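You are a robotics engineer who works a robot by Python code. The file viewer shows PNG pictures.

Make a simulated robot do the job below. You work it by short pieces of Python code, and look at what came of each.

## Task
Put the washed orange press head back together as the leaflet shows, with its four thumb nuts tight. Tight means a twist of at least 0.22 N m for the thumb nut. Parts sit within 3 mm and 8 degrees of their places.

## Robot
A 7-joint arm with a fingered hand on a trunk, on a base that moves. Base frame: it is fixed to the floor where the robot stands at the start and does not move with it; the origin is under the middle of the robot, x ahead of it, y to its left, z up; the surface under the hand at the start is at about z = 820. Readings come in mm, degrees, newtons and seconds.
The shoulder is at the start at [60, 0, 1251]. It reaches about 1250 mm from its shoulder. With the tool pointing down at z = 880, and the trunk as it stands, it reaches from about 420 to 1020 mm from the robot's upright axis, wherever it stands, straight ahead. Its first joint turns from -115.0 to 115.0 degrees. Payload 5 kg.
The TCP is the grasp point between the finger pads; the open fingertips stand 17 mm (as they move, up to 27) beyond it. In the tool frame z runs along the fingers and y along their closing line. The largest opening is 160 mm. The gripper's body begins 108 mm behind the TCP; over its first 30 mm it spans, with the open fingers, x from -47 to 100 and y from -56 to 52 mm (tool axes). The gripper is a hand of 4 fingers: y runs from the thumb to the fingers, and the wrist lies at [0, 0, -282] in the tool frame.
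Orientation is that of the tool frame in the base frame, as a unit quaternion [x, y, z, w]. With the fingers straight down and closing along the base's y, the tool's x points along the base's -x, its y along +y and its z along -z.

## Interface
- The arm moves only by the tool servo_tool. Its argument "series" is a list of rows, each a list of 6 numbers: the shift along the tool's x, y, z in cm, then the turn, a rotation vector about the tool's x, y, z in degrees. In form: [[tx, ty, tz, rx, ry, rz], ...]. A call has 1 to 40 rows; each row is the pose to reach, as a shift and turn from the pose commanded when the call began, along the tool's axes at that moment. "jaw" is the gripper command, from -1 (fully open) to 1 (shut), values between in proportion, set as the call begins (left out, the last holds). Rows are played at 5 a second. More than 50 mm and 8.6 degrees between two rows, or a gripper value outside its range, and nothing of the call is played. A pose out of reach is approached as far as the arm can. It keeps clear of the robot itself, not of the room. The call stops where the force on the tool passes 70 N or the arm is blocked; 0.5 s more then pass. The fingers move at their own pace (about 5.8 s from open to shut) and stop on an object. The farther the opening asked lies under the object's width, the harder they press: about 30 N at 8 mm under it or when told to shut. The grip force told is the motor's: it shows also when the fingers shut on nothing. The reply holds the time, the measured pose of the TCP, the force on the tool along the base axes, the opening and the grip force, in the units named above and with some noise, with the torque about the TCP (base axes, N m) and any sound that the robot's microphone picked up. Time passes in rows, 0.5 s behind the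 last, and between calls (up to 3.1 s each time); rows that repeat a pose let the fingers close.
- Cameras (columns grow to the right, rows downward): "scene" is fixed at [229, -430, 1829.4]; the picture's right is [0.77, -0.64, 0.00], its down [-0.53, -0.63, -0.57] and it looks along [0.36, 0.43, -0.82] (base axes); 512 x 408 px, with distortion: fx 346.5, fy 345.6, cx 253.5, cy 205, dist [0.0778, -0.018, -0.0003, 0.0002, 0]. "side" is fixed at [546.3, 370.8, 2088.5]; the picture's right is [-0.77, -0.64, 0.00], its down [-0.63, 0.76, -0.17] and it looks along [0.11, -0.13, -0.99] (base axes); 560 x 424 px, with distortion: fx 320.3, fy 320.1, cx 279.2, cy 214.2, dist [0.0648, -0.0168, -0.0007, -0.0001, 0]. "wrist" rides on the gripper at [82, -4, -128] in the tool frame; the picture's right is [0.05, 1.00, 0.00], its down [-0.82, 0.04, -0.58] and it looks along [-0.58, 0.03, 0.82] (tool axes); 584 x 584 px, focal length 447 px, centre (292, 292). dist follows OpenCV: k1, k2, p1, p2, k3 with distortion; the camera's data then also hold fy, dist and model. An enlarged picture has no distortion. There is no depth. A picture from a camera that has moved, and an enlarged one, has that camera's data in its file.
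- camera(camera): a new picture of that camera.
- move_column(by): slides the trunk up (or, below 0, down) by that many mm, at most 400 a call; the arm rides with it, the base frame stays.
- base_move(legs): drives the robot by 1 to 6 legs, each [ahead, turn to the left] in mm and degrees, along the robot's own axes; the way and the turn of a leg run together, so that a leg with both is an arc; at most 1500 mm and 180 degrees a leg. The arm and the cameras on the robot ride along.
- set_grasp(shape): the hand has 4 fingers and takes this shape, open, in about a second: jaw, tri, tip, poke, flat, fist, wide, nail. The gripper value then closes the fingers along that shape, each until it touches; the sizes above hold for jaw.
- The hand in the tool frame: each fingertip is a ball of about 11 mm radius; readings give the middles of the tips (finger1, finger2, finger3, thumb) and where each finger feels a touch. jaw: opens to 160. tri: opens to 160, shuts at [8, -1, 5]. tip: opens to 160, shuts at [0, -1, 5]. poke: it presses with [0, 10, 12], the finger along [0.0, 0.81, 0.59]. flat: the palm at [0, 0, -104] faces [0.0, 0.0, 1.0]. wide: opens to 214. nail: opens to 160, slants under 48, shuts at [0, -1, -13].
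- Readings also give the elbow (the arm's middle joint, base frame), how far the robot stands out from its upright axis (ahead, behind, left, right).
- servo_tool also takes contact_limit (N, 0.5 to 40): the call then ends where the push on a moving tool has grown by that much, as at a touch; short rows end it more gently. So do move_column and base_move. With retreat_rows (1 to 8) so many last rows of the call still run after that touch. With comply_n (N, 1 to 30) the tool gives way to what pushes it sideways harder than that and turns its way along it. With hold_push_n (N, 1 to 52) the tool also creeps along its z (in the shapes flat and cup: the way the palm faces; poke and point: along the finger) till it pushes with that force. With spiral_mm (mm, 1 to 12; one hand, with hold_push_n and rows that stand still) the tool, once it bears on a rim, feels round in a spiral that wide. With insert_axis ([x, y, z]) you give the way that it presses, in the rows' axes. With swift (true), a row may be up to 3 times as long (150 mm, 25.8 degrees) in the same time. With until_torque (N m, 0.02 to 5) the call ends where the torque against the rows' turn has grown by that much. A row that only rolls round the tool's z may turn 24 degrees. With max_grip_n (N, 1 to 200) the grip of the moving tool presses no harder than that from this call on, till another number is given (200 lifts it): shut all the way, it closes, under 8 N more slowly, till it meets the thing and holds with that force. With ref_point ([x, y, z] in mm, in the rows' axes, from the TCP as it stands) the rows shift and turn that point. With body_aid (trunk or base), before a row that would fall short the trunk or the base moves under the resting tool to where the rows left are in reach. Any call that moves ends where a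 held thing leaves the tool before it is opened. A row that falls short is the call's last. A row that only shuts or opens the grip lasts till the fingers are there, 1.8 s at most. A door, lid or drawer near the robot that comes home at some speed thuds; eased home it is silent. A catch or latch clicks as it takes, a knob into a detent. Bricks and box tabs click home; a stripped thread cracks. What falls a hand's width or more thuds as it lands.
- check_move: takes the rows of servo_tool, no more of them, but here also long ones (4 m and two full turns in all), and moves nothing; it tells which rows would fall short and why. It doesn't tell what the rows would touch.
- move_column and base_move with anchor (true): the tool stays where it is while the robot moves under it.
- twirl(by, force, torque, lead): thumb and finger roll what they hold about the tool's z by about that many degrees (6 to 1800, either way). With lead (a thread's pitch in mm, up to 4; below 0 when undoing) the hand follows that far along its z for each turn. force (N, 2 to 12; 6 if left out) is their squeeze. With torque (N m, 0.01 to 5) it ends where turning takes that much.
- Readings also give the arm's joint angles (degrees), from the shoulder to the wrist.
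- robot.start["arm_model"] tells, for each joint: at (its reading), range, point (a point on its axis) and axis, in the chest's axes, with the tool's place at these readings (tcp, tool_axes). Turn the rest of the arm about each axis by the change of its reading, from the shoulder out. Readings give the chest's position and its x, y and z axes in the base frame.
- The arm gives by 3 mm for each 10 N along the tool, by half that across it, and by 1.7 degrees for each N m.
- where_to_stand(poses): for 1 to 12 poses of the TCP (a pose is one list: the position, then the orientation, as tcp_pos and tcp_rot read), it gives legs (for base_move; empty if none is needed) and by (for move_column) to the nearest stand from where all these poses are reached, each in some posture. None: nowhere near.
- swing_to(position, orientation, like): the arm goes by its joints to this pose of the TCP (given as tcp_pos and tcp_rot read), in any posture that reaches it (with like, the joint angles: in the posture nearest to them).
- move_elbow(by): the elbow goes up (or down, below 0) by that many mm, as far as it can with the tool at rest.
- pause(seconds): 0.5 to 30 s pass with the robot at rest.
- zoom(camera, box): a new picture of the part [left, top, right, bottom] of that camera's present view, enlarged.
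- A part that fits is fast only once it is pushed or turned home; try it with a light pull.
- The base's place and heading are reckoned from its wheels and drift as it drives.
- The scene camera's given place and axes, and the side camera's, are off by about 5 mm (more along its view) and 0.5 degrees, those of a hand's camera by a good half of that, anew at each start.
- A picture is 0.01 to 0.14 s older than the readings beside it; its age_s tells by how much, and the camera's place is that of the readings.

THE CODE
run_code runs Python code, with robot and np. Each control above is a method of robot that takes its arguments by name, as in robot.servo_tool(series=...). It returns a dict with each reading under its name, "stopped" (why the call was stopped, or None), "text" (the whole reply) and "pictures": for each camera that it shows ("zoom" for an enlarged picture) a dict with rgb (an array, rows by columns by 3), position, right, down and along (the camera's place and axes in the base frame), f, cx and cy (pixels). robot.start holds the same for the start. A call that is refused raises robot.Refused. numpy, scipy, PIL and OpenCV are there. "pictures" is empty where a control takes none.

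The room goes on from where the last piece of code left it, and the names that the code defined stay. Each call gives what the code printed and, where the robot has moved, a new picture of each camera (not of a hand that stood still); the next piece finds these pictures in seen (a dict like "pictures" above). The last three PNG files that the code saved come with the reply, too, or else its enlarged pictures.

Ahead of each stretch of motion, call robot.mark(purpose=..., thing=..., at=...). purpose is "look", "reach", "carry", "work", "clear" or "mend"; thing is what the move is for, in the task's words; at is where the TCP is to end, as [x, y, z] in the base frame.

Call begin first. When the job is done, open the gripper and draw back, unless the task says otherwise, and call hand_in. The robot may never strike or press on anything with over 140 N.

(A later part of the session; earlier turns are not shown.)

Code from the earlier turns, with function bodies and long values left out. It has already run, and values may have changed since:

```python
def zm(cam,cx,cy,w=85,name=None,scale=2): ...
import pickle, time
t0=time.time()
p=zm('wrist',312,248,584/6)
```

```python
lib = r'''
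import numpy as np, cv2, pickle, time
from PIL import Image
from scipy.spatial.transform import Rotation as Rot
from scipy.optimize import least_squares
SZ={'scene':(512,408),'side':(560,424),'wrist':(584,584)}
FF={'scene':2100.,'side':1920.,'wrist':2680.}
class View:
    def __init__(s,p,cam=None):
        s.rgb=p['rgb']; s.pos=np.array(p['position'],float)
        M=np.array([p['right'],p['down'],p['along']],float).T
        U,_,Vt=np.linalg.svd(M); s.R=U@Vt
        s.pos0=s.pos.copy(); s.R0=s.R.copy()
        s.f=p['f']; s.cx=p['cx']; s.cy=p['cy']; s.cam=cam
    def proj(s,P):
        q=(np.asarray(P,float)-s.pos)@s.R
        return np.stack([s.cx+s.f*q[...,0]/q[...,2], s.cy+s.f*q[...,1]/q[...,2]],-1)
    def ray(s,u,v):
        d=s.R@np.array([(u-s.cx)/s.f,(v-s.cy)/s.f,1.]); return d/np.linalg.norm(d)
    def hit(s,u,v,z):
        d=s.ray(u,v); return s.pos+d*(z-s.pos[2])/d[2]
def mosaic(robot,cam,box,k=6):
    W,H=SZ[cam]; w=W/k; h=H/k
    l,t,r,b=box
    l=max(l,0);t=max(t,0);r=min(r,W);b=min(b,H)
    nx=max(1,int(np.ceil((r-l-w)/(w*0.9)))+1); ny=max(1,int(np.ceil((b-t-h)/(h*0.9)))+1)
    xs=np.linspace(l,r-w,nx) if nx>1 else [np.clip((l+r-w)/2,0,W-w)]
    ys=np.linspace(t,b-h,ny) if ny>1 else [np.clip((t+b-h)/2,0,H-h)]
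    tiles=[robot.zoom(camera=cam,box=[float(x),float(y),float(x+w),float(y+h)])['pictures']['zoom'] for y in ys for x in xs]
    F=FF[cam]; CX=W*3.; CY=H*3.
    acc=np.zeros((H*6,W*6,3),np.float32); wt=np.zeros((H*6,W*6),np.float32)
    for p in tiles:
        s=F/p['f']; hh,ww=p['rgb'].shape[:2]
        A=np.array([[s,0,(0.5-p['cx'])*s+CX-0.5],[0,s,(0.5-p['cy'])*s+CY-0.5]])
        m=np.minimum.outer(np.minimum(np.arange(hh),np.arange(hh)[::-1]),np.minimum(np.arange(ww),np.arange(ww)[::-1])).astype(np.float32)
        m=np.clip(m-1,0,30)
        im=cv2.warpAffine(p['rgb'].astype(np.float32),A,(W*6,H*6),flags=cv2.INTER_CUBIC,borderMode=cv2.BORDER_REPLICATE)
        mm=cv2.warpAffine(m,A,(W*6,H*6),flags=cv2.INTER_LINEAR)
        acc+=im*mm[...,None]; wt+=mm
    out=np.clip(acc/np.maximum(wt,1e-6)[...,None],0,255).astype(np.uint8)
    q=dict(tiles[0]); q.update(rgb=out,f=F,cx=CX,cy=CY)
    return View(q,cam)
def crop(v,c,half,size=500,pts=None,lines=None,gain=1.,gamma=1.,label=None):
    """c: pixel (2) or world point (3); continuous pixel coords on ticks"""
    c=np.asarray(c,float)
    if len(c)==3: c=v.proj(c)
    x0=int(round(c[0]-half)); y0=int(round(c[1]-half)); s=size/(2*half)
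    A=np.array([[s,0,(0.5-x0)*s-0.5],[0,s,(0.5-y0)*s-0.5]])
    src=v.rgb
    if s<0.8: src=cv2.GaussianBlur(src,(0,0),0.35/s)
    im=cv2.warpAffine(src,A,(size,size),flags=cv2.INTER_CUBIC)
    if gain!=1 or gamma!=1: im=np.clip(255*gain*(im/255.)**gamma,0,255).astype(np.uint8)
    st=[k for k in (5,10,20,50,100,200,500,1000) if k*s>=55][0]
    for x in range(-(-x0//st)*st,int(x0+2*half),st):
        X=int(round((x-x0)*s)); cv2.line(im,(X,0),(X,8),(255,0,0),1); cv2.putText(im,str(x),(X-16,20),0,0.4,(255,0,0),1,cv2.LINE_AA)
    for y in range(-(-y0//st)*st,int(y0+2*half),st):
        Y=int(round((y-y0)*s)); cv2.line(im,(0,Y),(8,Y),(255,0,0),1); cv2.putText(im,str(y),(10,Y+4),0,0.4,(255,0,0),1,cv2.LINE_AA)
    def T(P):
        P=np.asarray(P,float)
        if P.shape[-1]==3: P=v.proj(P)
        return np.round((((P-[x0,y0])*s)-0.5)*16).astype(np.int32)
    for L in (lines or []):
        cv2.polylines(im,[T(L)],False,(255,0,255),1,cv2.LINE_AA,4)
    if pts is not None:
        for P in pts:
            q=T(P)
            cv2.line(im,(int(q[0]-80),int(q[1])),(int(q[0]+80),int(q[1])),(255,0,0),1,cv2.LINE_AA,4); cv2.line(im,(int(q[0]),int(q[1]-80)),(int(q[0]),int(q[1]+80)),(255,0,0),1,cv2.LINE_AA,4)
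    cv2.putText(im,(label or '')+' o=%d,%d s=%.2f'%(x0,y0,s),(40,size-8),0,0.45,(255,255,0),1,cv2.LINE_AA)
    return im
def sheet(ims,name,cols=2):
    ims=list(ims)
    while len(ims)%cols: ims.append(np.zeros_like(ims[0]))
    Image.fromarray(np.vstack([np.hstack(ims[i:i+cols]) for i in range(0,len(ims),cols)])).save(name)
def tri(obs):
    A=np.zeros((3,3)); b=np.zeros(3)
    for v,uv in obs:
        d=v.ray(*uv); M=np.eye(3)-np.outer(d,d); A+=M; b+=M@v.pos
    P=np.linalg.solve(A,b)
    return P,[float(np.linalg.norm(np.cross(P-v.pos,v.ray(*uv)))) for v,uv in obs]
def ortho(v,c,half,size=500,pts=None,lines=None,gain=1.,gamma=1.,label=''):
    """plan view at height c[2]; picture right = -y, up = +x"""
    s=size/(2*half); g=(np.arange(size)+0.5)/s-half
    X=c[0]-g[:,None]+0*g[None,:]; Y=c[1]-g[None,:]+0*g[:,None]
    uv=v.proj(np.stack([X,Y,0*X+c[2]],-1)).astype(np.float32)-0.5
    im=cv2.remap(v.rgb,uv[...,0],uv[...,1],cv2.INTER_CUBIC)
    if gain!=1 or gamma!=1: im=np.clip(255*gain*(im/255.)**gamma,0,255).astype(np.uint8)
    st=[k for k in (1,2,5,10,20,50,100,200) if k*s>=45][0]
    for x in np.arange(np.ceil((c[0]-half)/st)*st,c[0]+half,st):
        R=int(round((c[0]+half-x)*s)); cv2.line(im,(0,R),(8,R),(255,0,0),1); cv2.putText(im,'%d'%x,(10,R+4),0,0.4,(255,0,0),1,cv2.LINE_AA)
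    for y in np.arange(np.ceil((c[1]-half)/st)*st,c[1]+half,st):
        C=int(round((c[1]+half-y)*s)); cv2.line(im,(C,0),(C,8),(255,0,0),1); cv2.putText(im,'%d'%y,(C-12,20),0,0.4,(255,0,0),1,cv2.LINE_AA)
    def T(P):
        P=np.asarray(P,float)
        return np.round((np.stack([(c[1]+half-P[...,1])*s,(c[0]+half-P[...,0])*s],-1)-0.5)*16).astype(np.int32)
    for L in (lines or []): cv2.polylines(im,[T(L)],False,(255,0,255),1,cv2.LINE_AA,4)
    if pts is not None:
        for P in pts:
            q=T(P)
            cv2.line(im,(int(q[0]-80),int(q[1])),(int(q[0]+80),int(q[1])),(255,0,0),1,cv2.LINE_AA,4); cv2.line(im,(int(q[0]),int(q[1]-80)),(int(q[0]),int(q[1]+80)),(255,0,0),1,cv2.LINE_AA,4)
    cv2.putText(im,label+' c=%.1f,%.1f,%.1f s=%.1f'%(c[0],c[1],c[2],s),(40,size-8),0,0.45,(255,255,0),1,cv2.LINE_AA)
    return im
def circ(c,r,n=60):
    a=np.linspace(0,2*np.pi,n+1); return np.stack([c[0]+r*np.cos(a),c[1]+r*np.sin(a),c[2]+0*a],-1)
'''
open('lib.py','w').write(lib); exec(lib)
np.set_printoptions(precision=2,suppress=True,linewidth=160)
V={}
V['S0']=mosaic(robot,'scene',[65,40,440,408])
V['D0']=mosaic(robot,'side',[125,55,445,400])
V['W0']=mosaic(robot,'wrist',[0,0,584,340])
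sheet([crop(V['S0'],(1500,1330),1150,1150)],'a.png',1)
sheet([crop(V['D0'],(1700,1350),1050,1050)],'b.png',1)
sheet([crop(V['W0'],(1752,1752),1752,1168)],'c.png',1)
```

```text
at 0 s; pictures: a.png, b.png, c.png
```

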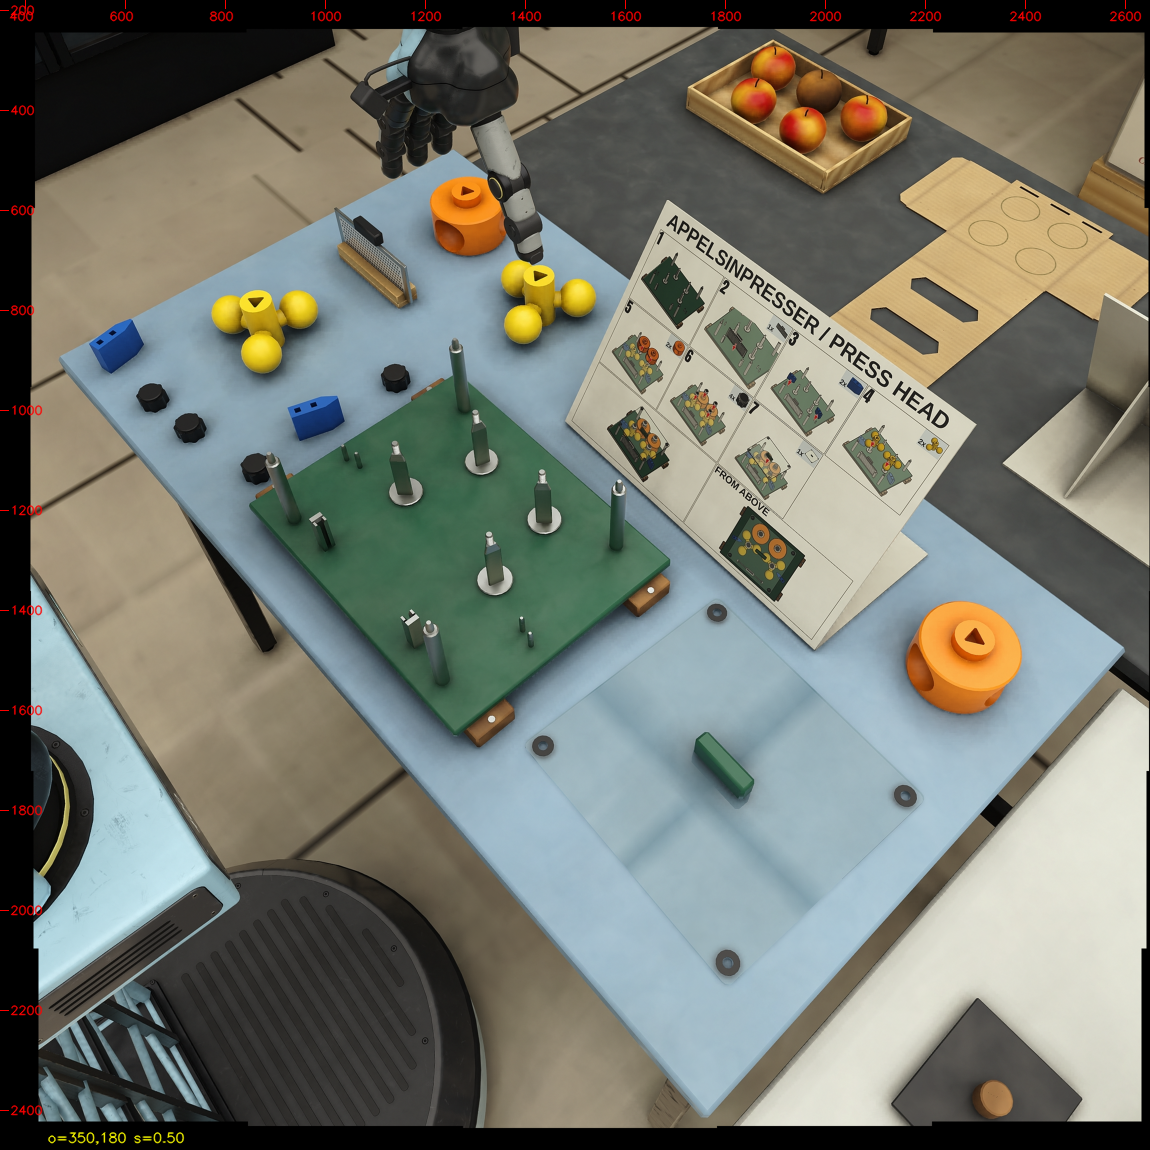

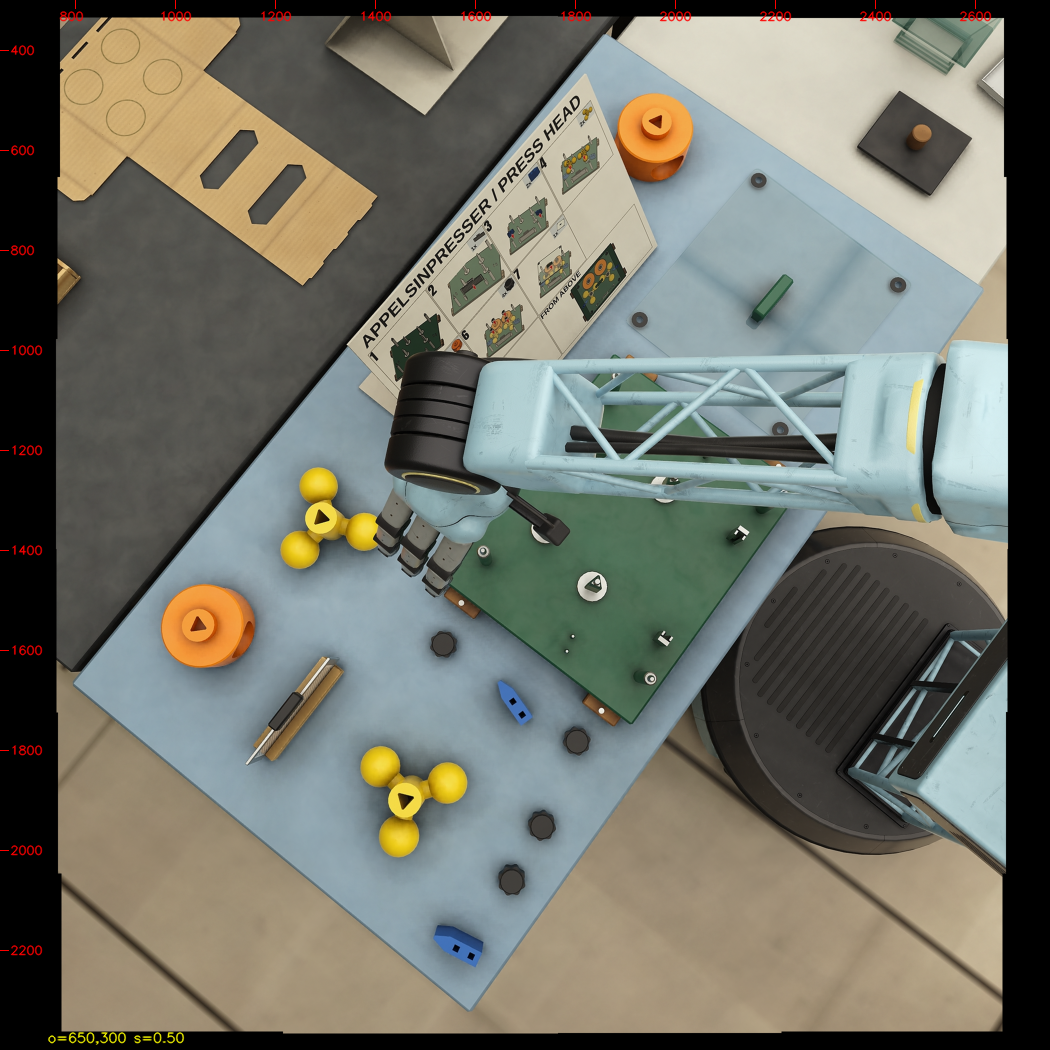

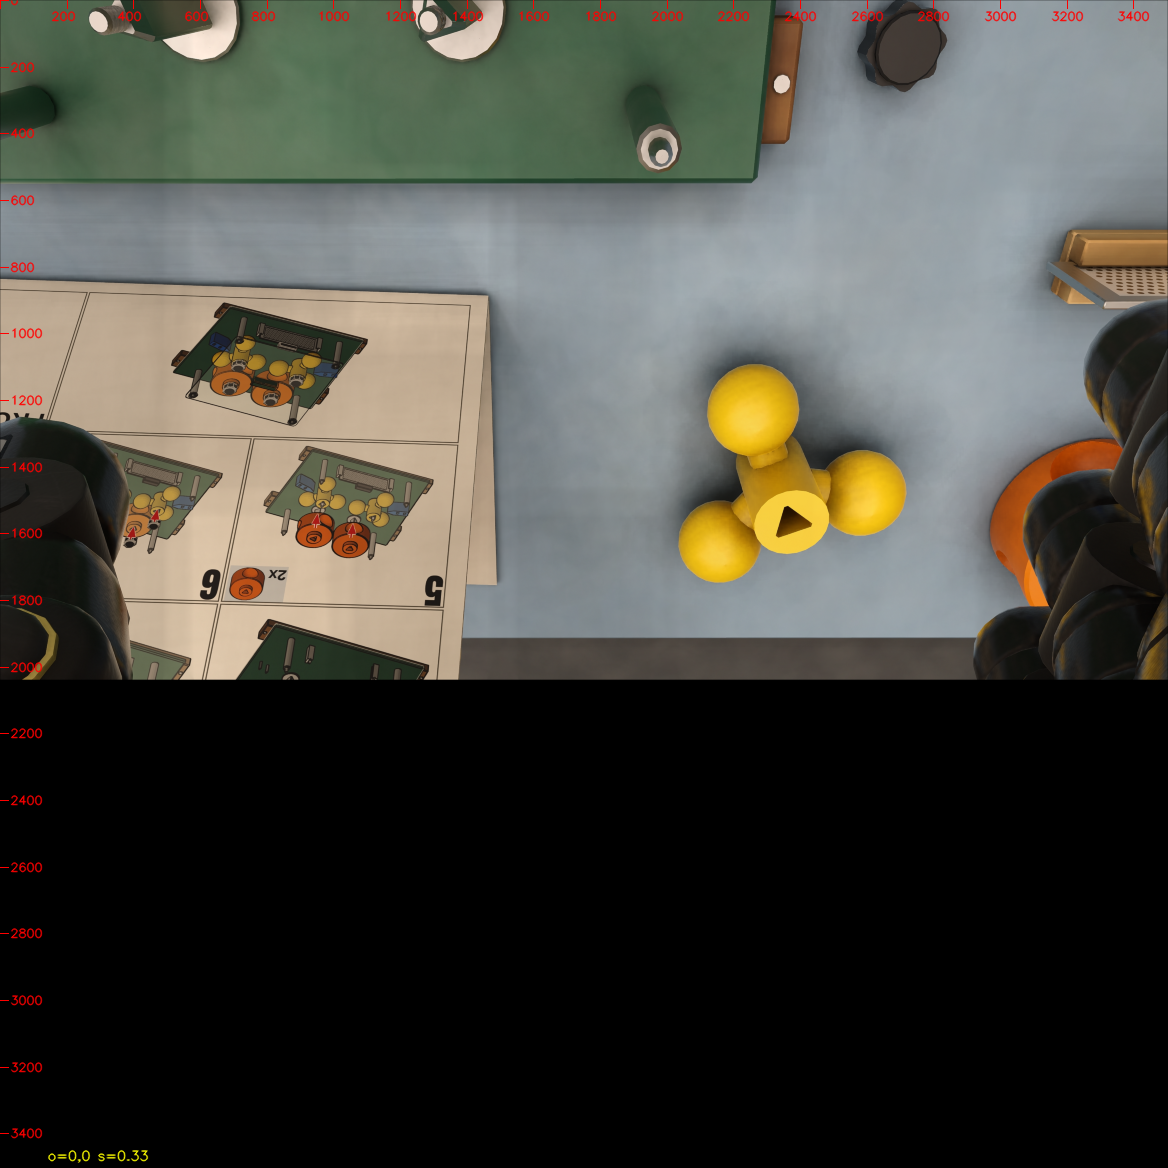

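```python
lib2=r'''
from scipy import ndimage as ndi
def blob(v,uv,kind,rad,thr=None):
    x0=int(uv[0]-rad); y0=int(uv[1]-rad); n=int(2*rad)+1
    x0=max(x0,0); y0=max(y0,0)
    im=v.rgb[y0:y0+n,x0:x0+n].astype(np.float32); K=4
    im=cv2.resize(im,None,fx=K,fy=K,interpolation=cv2.INTER_CUBIC)
    sx=int((uv[0]-x0)*K); sy=int((uv[1]-y0)*K)
    if kind=='w':
        g=im.min(2); hi=np.percentile(g[max(sy-8,0):sy+8,max(sx-8,0):sx+8],80); m=g>(thr or 0.8)*hi
        m=ndi.binary_opening(m,iterations=3)
    elif kind=='d':
        g=im.max(2); hi=np.percentile(g,75); m=g<(thr or 0.72)*hi
    elif kind=='r':
        g=im.max(2); hi=np.percentile(g,85); lo=np.percentile(g,10); m=ndi.binary_fill_holes(g<(hi+lo)/2)
    m=ndi.binary_fill_holes(m)
    lab,nn=ndi.label(m)
    if nn==0: return np.array(uv,float)
    if lab[sy,sx]==0:
        idx=ndi.distance_transform_edt(lab==0,return_distances=False,return_indices=True); l=lab[idx[0][sy,sx],idx[1][sy,sx]]
    else: l=lab[sy,sx]
    ys,xs=np.nonzero(lab==l)
    return np.array([x0+(xs.mean()+0.5)/K,y0+(ys.mean()+0.5)/K])
'''
open('lib2.py','w').write(lib2); exec(lib2)
s0=lambda x,y:(350+2*x,180+2*y); d0=lambda x,y:(650+2*x,300+2*y); w0=lambda x,y:(3*x,3*y)
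raw=[('pFL','S0',s0(456,342),'w',10),('pFL','D0',d0(483,550),'w',10),('pFL','W0',w0(662,157),'w',35),
('pNL','S0',s0(270.5,455.5),'w',10),('pNL','D0',d0(651.5,679),'w',10),('pFR','S0',s0(619,482.5),'w',10),('pNR','S0',s0(430,624),'w',10),
('sYL','S0',s0(394.5,444),'w',10),('sYL','D0',d0(598,581),'w',10),('sOL','S0',s0(475,413),'w',10),('sOL','W0',w0(428,21),'w',45),
('sOR','S0',s0(541.5,473),'w',10),('sOR','W0',w0(98,21),'w',45),('sYR','S0',s0(489,535.5),'w',10),
('cFL','D0',d0(461,603),'w',12),('cFL','W0',w0(782,84),'w',45),('cNL','D0',d0(601,711),'w',12),('cFR','S0',s0(651,590),'w',12),('cNR','S0',s0(491,719),'w',12),
('kLo','S0',s0(343.5,445.5),'w',7),('kLi','S0',s0(356,453),'w',7),('kLo','D0',d0(567,651),'w',7),('kLi','D0',d0(573,636),'w',7),
('kRi','S0',s0(521,618),'w',7),('kRo','S0',s0(530,633),'w',7),
('Y1','S0',s0(256,302),'d',26),('Y1','D0',d0(405,801),'d',26),('Y2','S0',s0(539,275),'d',26),('Y2','D0',d0(321,518),'d',26),('Y2','W0',w0(792,523),'d',80),
('O1','S0',s0(466,191),'d',26),('O1','D0',d0(198,625),'d',26),('O2','S0',s0(975,638),'d',30),('O2','D0',d0(656,122),'d',26),
('B1o','S0',s0(298,409),'d',10),('B1i','S0',s0(312,403),'d',10),('B1o','D0',d0(522,714),'d',10),('B1i','D0',d0(513,701),'d',10),
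('B2o','S0',s0(99,339),'d',10),('B2i','S0',s0(111,331),'d',10),('B2o','D0',d0(471,956),'d',10),('B2i','D0',d0(456,948),'d',10),
('rFL','S0',s0(717,612),'r',32),('rNL','S0',s0(543,745),'r',32),('rFR','S0',s0(905,796),'r',32),('rNR','S0',s0(728,962),'r',34),
('rFL','D0',d0(640,320),'r',24),('rFR','D0',d0(758,180),'r',24),('rNR','D0',d0(898,285),'r',24)]
OBS={}
ims=[]
for n,vn,uv,k,rad in raw:
    q=blob(V[vn],uv,k,rad); OBS[(n,vn)]=q
    ims.append(crop(V[vn],q,int(max(rad*1.3,14)),220,pts=[q],label=n+vn))
sheet(ims[:25],'a.png',5); sheet(ims[25:],'b.png',5)
```

```text
at 0 s; pictures: a.png, b.png
```

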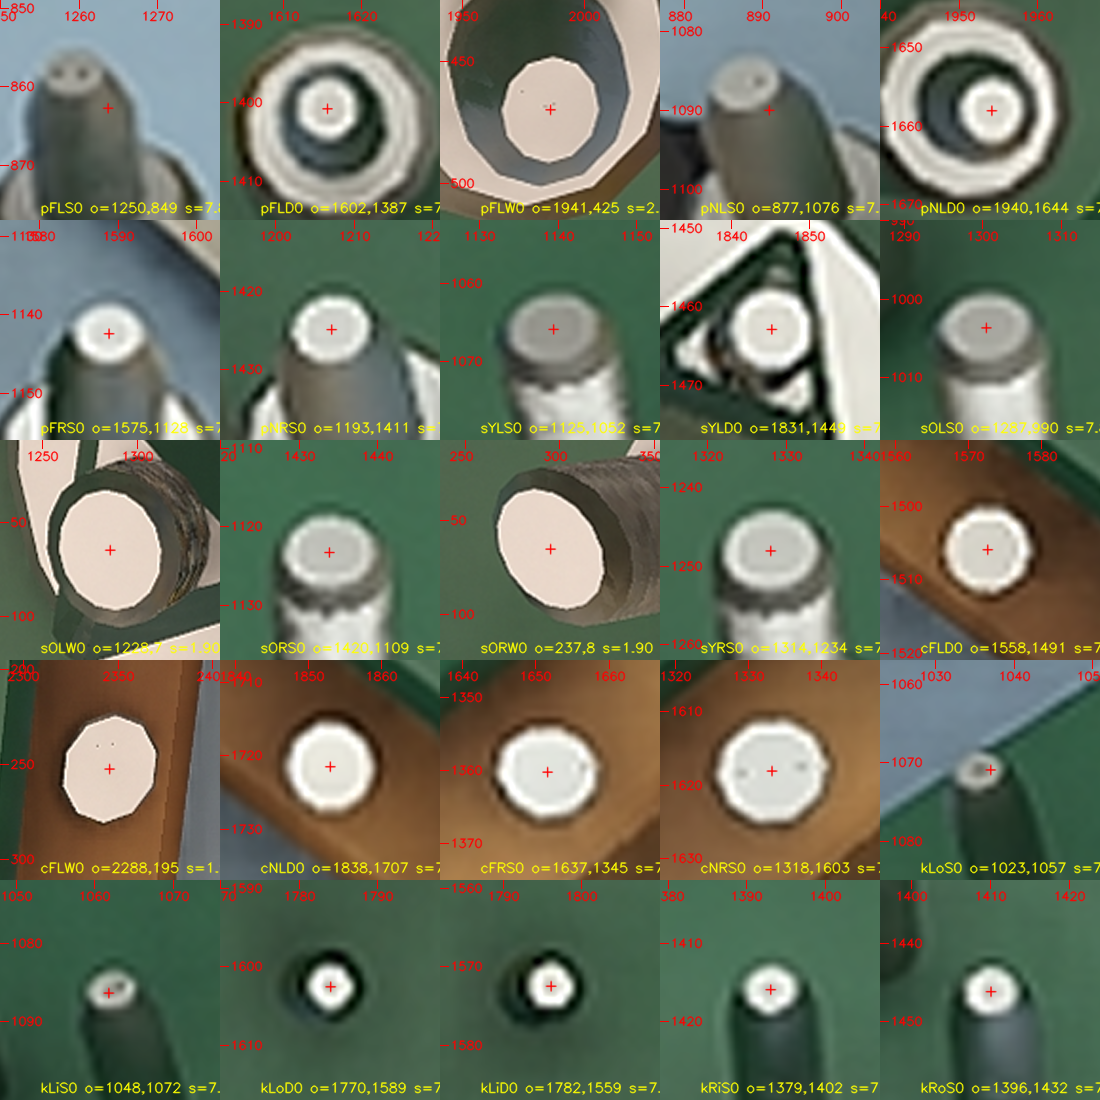

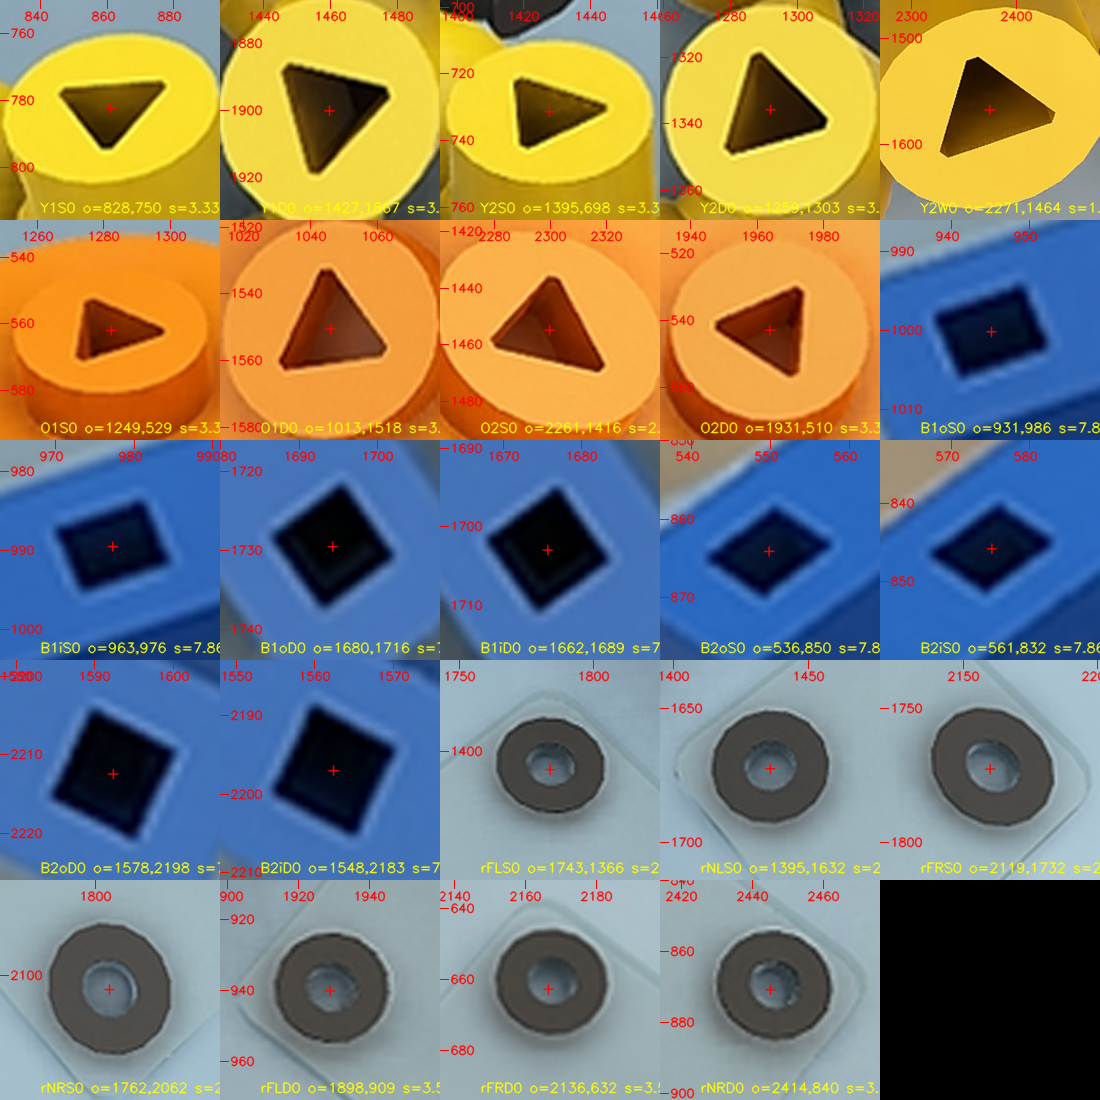

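```python
OBS[('pFL','S0')]=np.array([1259.3,858.3]);OBS[('pNL','S0')]=np.array([888.1,1086.4]);OBS[('kLo','S0')]=np.array([1035.5,1070.9]);OBS[('kLi','S0')]=np.array([1062.1,1086.0])
lib3=r'''
def ringc(v,uv,rad):
    x0=int(uv[0]-rad); y0=int(uv[1]-rad); n=int(2*rad)+1; K=4
    im=cv2.resize(v.rgb[y0:y0+n,x0:x0+n].astype(np.float32),None,fx=K,fy=K,interpolation=cv2.INTER_CUBIC)
    g=im[...,2]; hi=np.percentile(g,85); lo=np.percentile(g,10)
    m=ndi.binary_fill_holes(ndi.binary_opening(g<lo+0.25*(hi-lo),iterations=3))
    lab,nn=ndi.label(m); l=1+np.argmax(ndi.sum(m,lab,range(1,nn+1)))
    ys,xs=np.nonzero(lab==l)
    return np.array([x0+(xs.mean()+0.5)/K,y0+(ys.mean()+0.5)/K])
CAL={'scene':np.zeros(6),'side':np.zeros(6),'wrist':np.zeros(6)}
def applycal(v,e=None):
    c=CAL[v.cam]
    if e is None: e=getattr(v,'e',np.zeros(6))
    c=c+e
    v.pos=v.pos0+v.R0@c[:3]; v.R=v.R0@Rot.from_rotvec(np.radians(c[3:])).as_matrix()
GROUPS=[['pFL','pNL','pFR','pNR'],['sYL','sYR','sOL','sOR'],['cFL','cNL','cFR','cNR'],['kLo','kLi','kRo','kRi'],['Y1','Y2'],['O1','O2'],['B1o','B1i','B2o','B2i'],['rFL','rNL','rFR','rNR'],['N1','N2','N3','N4']]
PT={}; ZPRI={}; PPRI={}
def bundle(verbose=True):
    names=sorted({n for n,_ in OBS}); vns=sorted({v for _,v in OBS}); wv=[v for v in vns if V[v].cam=='wrist']
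    for v in vns: applycal(V[v])
    P0=[]
    for n in names:
        o=[(V[v],OBS[(m,v)]) for m,v in OBS if m==n]
        P0.append(PT[n] if n in PT else (tri(o)[0] if len({tuple(a.pos0) for a,_ in o})>1 else o[0][0].hit(*o[0][1],880)))
    x0=np.concatenate([CAL['scene'],CAL['side'],CAL['wrist']]+[getattr(V[v],'e',np.zeros(6)) for v in wv]+P0)
    k=18+6*len(wv); ix={n:i for i,n in enumerate(names)}
    byv={v:([ix[n] for n,w in OBS if w==v],np.array([OBS[(n,w)] for n,w in OBS if w==v])) for v in vns}
    def setx(x):
        CAL['scene'],CAL['side'],CAL['wrist']=x[:6].copy(),x[6:12].copy(),x[12:18].copy()
        for i,v in enumerate(wv): V[v].e=x[18+6*i:24+6*i].copy()
        for v in vns: applycal(V[v])
        return x[k:].reshape(-1,3)
    def res(x):
        P=setx(x); r=[]
        for v in vns:
            i,uv=byv[v]; r.append(((V[v].proj(P[i])-uv)/(1.0 if V[v].cam=='wrist' else 0.3)).ravel())
        r.append(x[:6]/[4,4,7,.4,.4,.4]); r.append(x[6:12]/[4,4,7,.4,.4,.4]); r.append(x[12:18]/[2.2,2.2,3.5,.22,.22,.22])
        for i in range(len(wv)): r.append(x[18+6*i:24+6*i]/[.3,.3,.3,.06,.06,.06])
        for g in GROUPS:
            z=np.array([P[ix[n],2] for n in g if n in ix])
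            if len(z)>1: r.append((z-z.mean())/0.1)
        for n,(z,s) in ZPRI.items():
            if n in ix: r.append([(P[ix[n],2]-z)/s])
        for n,(p,s) in PPRI.items():
            if n in ix: r.append((P[ix[n]]-p)/s)
        return np.concatenate(r)
    sol=least_squares(res,x0,loss='soft_l1',f_scale=2.5,x_scale='jac')
    P=setx(sol.x)
    for n in names: PT[n]=P[ix[n]].copy()
    for v in V.values(): applycal(v)
    sd=np.sqrt(np.diag(np.linalg.pinv(sol.jac.T@sol.jac)))
    if verbose:
        for i,c in enumerate(CAL): print(c,CAL[c],'sd',sd[6*i:6*i+6])
        for v in wv: print(v,V[v].e)
        for n in names:
            print(n,PT[n],'sd',sd[k+3*ix[n]:k+3*ix[n]+3],' '.join('%s:%.1f'%(v,np.linalg.norm(V[v].proj(PT[n])-OBS[(m,v)])) for m,v in OBS if m==n))
'''
open('lib3.py','w').write(lib3); exec(lib3)
for n,vn,uv,k,rad in raw:
    if k=='r': OBS[(n,vn)]=ringc(V[vn],uv,rad)
bundle()
```

```text
scene [ 0.23 -0.97  1.82  0.22  0.43 -0.26] sd [2.75 2.74 4.77 0.05 0.1  0.14]
side [-1.16  2.29 -3.36  0.18 -0.36 -0.42] sd [2.4  2.07 4.58 0.06 0.08 0.16]
wrist [-1.01 -0.24  0.27 -0.25 -0.05  0.15] sd [1.91 1.84 2.9  0.12 0.14 0.15]
W0 [-0.02 -0.    0.   -0.02 -0.    0.01]
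B1i [513.58 425.1  863.94] sd [2.34 2.39 4.23] S0:0.1 D0:0.0
B1o [494.27 430.02 863.94] sd [2.35 2.41 4.23] S0:0.1 D0:0.1
B2i [379.67 690.11 863.95] sd [2.82 3.55 4.23] S0:0.1 D0:0.0
B2o [360.33 685.16 863.96] sd [2.84 3.53 4.23] S0:0.1 D0:0.1
O1 [872.38 604.15 891.63] sd [3.33 3.26 4.16] S0:0.1 D0:0.1
O2 [ 858.99 -290.61  891.63] sd [3.11 3.51 4.16] S0:0.0 D0:0.0
Y1 [539.12 595.9  891.75] sd [2.56 3.07 4.13] S0:0.1 D0:0.1
Y2 [845.25 406.32 891.75] sd [3.   2.5  4.13] S0:0.0 D0:0.0 W0:0.2
cFL [643.83 373.54 845.73] sd [2.44 2.26 4.65] D0:0.0 W0:0.1
cFR [662.96 -21.14 845.73] sd [2.53 2.37 4.65] S0:0.0
cNL [419.84 362.55 845.73] sd [2.36 2.23 4.65] D0:0.0
cNR [438.94 -32.25 845.73] sd [2.33 2.36 4.65] S0:0.0
kLi [507.63 315.45 882.06] sd [2.24 2.08 4.15] S0:0.1 D0:0.1
kLo [501.73 334.51 882.07] sd [2.26 2.12 4.15] S0:0.1 D0:0.1
kRi [521.93  23.53 882.07] sd [2.19 2.13 4.15] S0:0.0
kRo [517.87   4.   882.07] sd [2.2  2.17 4.15] S0:0.0
pFL [654.03 311.1  974.54] sd [2.33 2.07 3.74] S0:0.2 D0:0.1 W0:0.2
pFR [667.15  42.17 974.56] sd [2.32 2.13 3.74] S0:0.0
pNL [411.02 299.27 974.57] sd [2.29 2.05 3.74] S0:0.2 D0:0.2
pNR [424.16  30.27 974.56] sd [2.23 2.1  3.74] S0:0.0
rFL [709.56 -80.1  824.01] sd [2.51 2.53 4.48] S0:0.0 D0:0.0
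rFR [ 709.59 -349.33  824.01] sd [2.78 3.68 4.48] S0:0.0 D0:0.1
rNL [466.17 -80.21 824.01] sd [2.29 2.45 4.48] S0:0.0
rNR [ 466.29 -349.41  824.02] sd [2.6  3.6  4.48] S0:0.0 D0:0.0
sOL [620.95 230.61 946.67] sd [2.25 1.96 3.84] S0:0.1 W0:0.1
sOR [626.4  119.05 946.68] sd [2.24 2.   3.84] S0:0.0 W0:0.1
sYL [528.19 250.03 946.67] sd [2.18 1.96 3.84] S0:0.1 D0:0.1
sYR [535.92  90.62 946.67] sd [2.16 2.   3.84] S0:0.0
at 0 s; pictures: none, as the robot has not moved
```

```python
S,D,W=V['S0'],V['D0'],V['W0']
sheet([crop(S,s0(375,258),110,550),crop(D,d0(295,710),120,550),crop(S,s0(368,230),40,550,gamma=0.6),crop(D,d0(286,710),45,550,gamma=0.6)],'a.png',2)
sheet([crop(S,s0(321,530),45,550),crop(D,d0(664,638),25,550),crop(S,s0(413,628),45,550),crop(D,d0(739,534),25,550)],'b.png',2)
sheet([crop(S,s0(400,472),70,550),crop(S,s0(478,442),70,550),crop(S,s0(493,563),70,550),crop(S,s0(543,501),70,550)],'c.png',2)
```

```text
at 0 s; pictures: a.png, b.png, c.png
```

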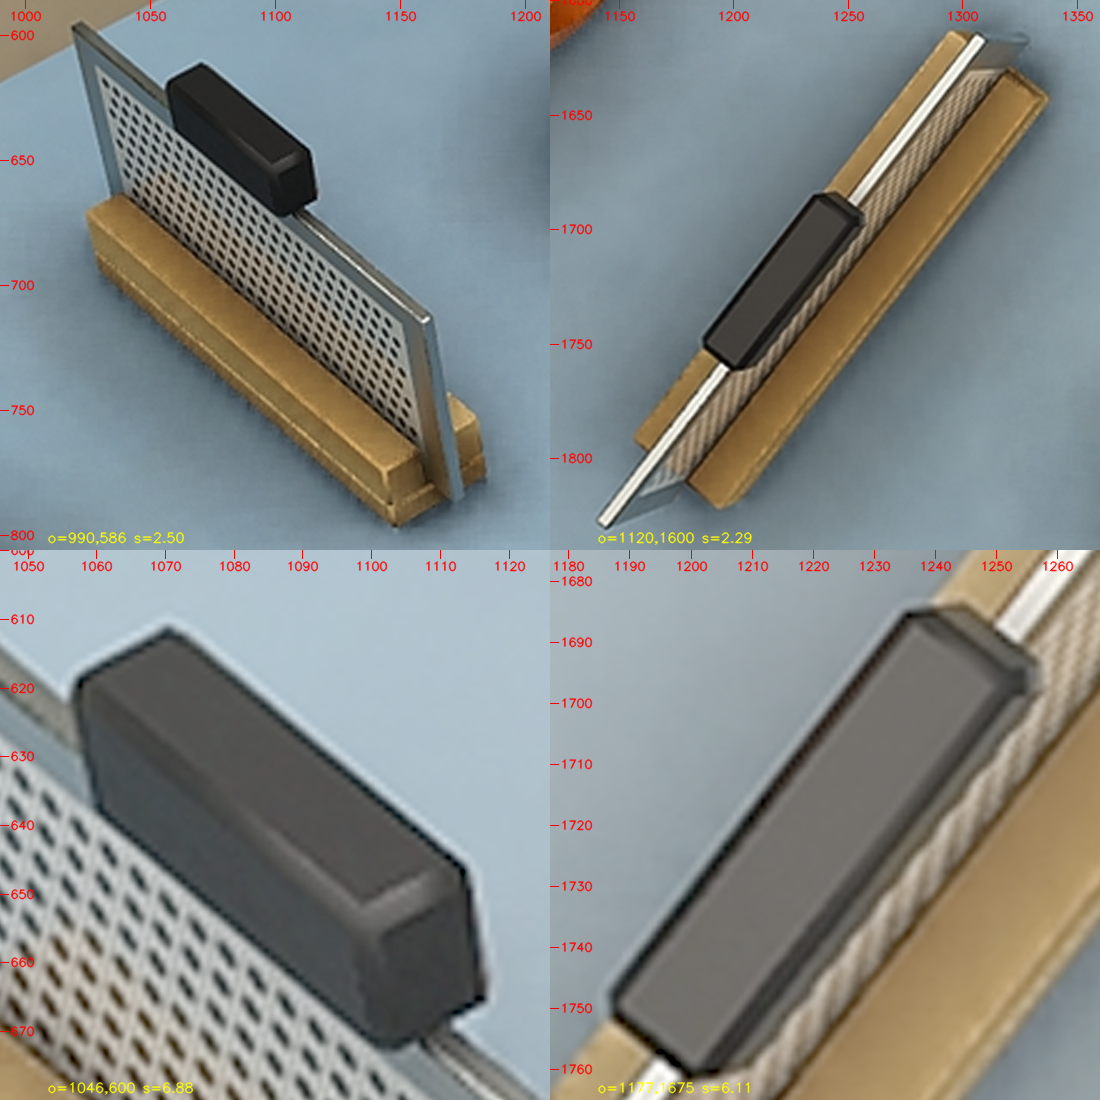

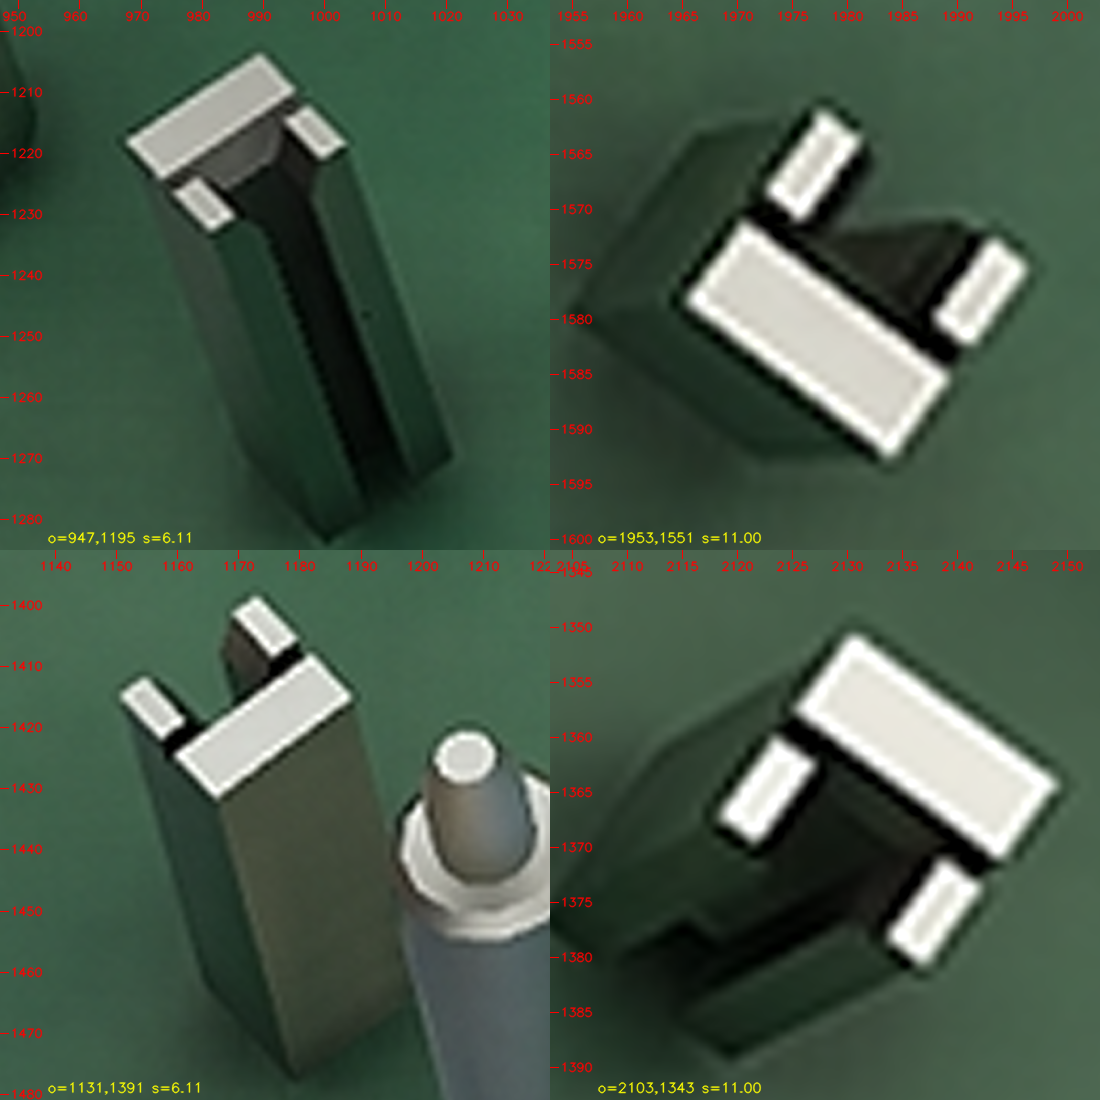

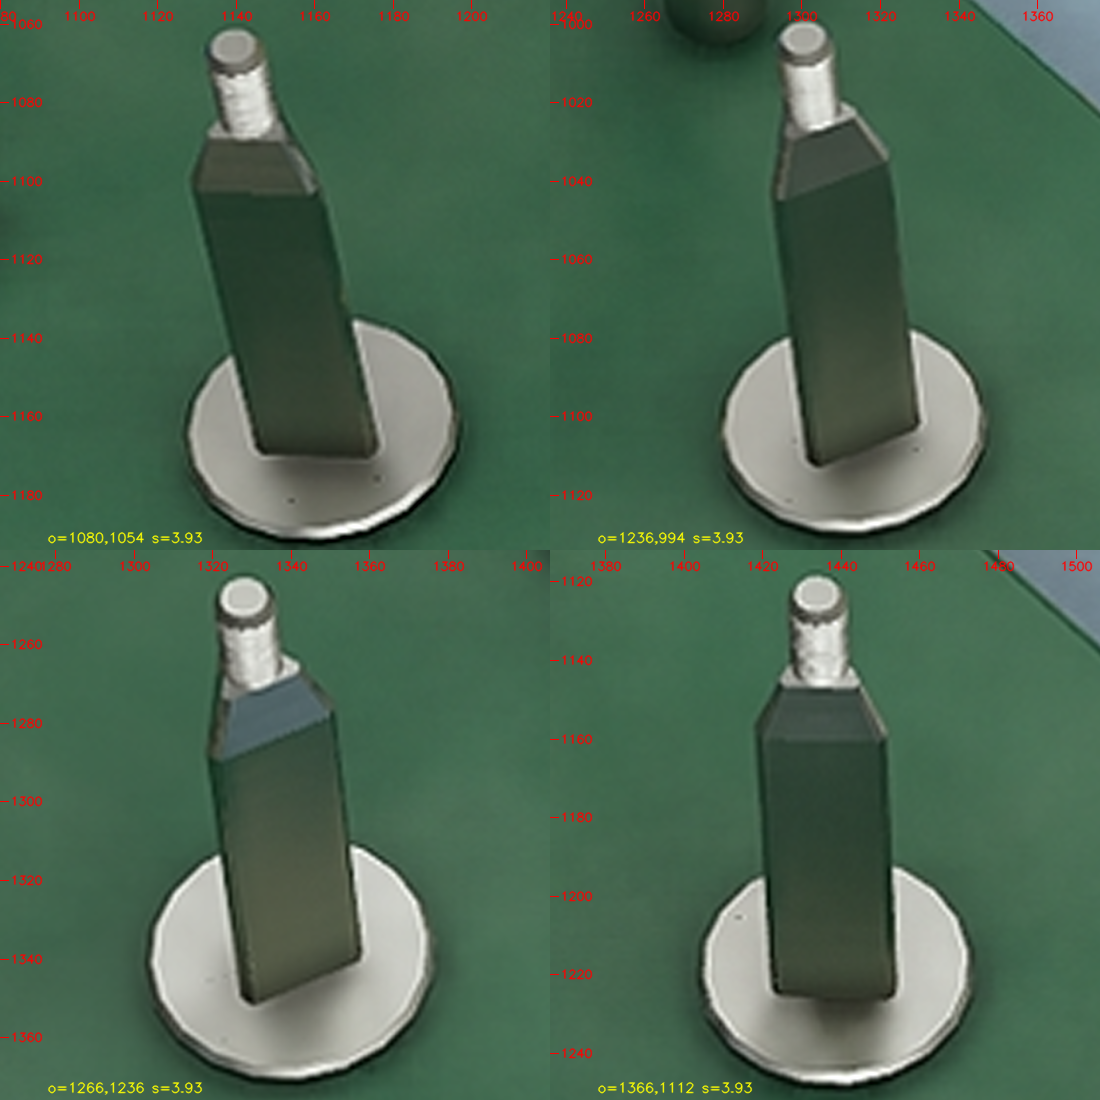

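```python
def px(o,s,x,y,off=(0,0)): return np.array([o[0]+(x-off[0])/s,o[1]+(y-off[1])/s])
for n,vn,uv,rad in [('gL','S0',px((947,1195),6.11,211,117),18),('gL','D0',px((1953,1551),11,818,340,(550,0)),15),('gR','S0',px((1131,1391),6.11,264,726,(0,550)),18),('gR','D0',px((2103,1343),11,927,747,(550,550)),15)]:
    OBS[(n,vn)]=blob(V[vn],uv,'w',rad,0.7); print(n,vn,uv,OBS[(n,vn)])
GROUPS.append(['gL','gR'])
OBS[('svL','S0')]=px((990,586),2.5,79,27); OBS[('svR','S0')]=px((990,586),2.5,425,319)
OBS[('svL','D0')]=px((1120,1600),550/240,604,524,(550,0)); OBS[('svR','D0')]=px((1120,1600),550/240,980,37,(550,0))
OBS[('svH','S0')]=px((1046,600),6.875,(88+172+445+358)/4,(680+637+858+903)/4,(0,550)); OBS[('svH','D0')]=px((1177,1675),6.111,(915+995+697+620)/4,(620+682+1062+1003)/4,(550,550))
bundle(False)
for n in ['gL','gR','svL','svR','svH']: print(n,PT[n],tri([(V[v],OBS[(m,v)]) for m,v in OBS if m==n])[1])
print('guide dist',np.linalg.norm(PT['gL']-PT['gR']),'sieve len',np.linalg.norm(PT['svL']-PT['svR']),(PT['svL']+PT['svR'])/2)
def zat(v,uv,xy):
    d=v.ray(*uv); t=np.dot(np.array(xy[:2])-v.pos[:2],d[:2])/np.dot(d[:2],d[:2]); p=v.pos+t*d; return p[2],np.linalg.norm(p[:2]-xy[:2])
print('sieve bottom',zat(S,px((990,586),2.5,457,500),PT['svR']))
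c=S.hit(*px((1131,1391),6.11,219,799,(0,550)),PT['gR'][2]); print('plate',zat(S,px((1131,1391),6.11,295,1081,(0,550)),c))
print('collar',zat(S,px((1266,1236),3.929,291,958,(0,550)),PT['sYR']))
print('tri top',zat(S,px((1266,1236),3.929,254,672,(0,550)),PT['sYR']))
ims=[ortho(v,PT[n],16,360,pts=[PT[n]],label=n) for n in ['gL','gR'] for v in (S,D)]+[ortho(D,PT['svH'],30,360,pts=[PT['svH']],gamma=.6),ortho(D,PT['svR'],12,360,pts=[PT['svR']])]
sheet(ims,'a.png',3)
ims=[ortho(D,PT['Y1'],70,500,label='Y1'),ortho(D,PT['O1'],70,500),ortho(D,PT['B1i'],45,500),ortho(W,PT['Y2'],25,500)]
sheet(ims,'b.png',2)
sheet([crop(S,s0(152,397),45,360,gamma=.5),crop(S,s0(395,378),45,360,gamma=.5),crop(W,w0(902,45),150,360,gamma=.5),crop(D,d0(512,880),40,360,gamma=.5),crop(S,s0(724,765),80,360),crop(D,d0(772,298),60,360)],'c.png',3)
```

```text
gL S0 [ 981.53 1214.15] [ 981.51 1214.06]
gL D0 [1977.36 1581.91] [1977.42 1581.86]
gR S0 [1174.21 1419.81] [1174.1  1419.84]
gR D0 [2137.27 1360.91] [2137.26 1360.83]
gL [420.26 249.89 905.86] [0.00830987531791425, 0.00830987531801075]
gR [428.65  80.08 905.87] [0.0004927606092834752, 0.0004927606092951745]
svL [713.42 687.74 890.56] [0.3614301629886947, 0.3614301629885904]
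svR [721.16 529.69 891.73] [0.31762282827395816, 0.31762282827376725]
svH [717.43 608.52 909.45] [0.10581970112554881, 0.10581970112586876]
guide dist 170.0171235277883 sieve len 158.24935761810724 [717.29 608.71 891.15]
sieve bottom (np.float64(828.1056218528373), np.float64(0.49805047592255014))
plate (np.float64(856.9346309284984), np.float64(0.2012603448759607))
collar (np.float64(858.0700568093148), np.float64(0.036232096153848335))
tri top (np.float64(929.3587788857906), np.float64(0.04962718045713011))
at 0 s; pictures: a.png, b.png, c.png
```

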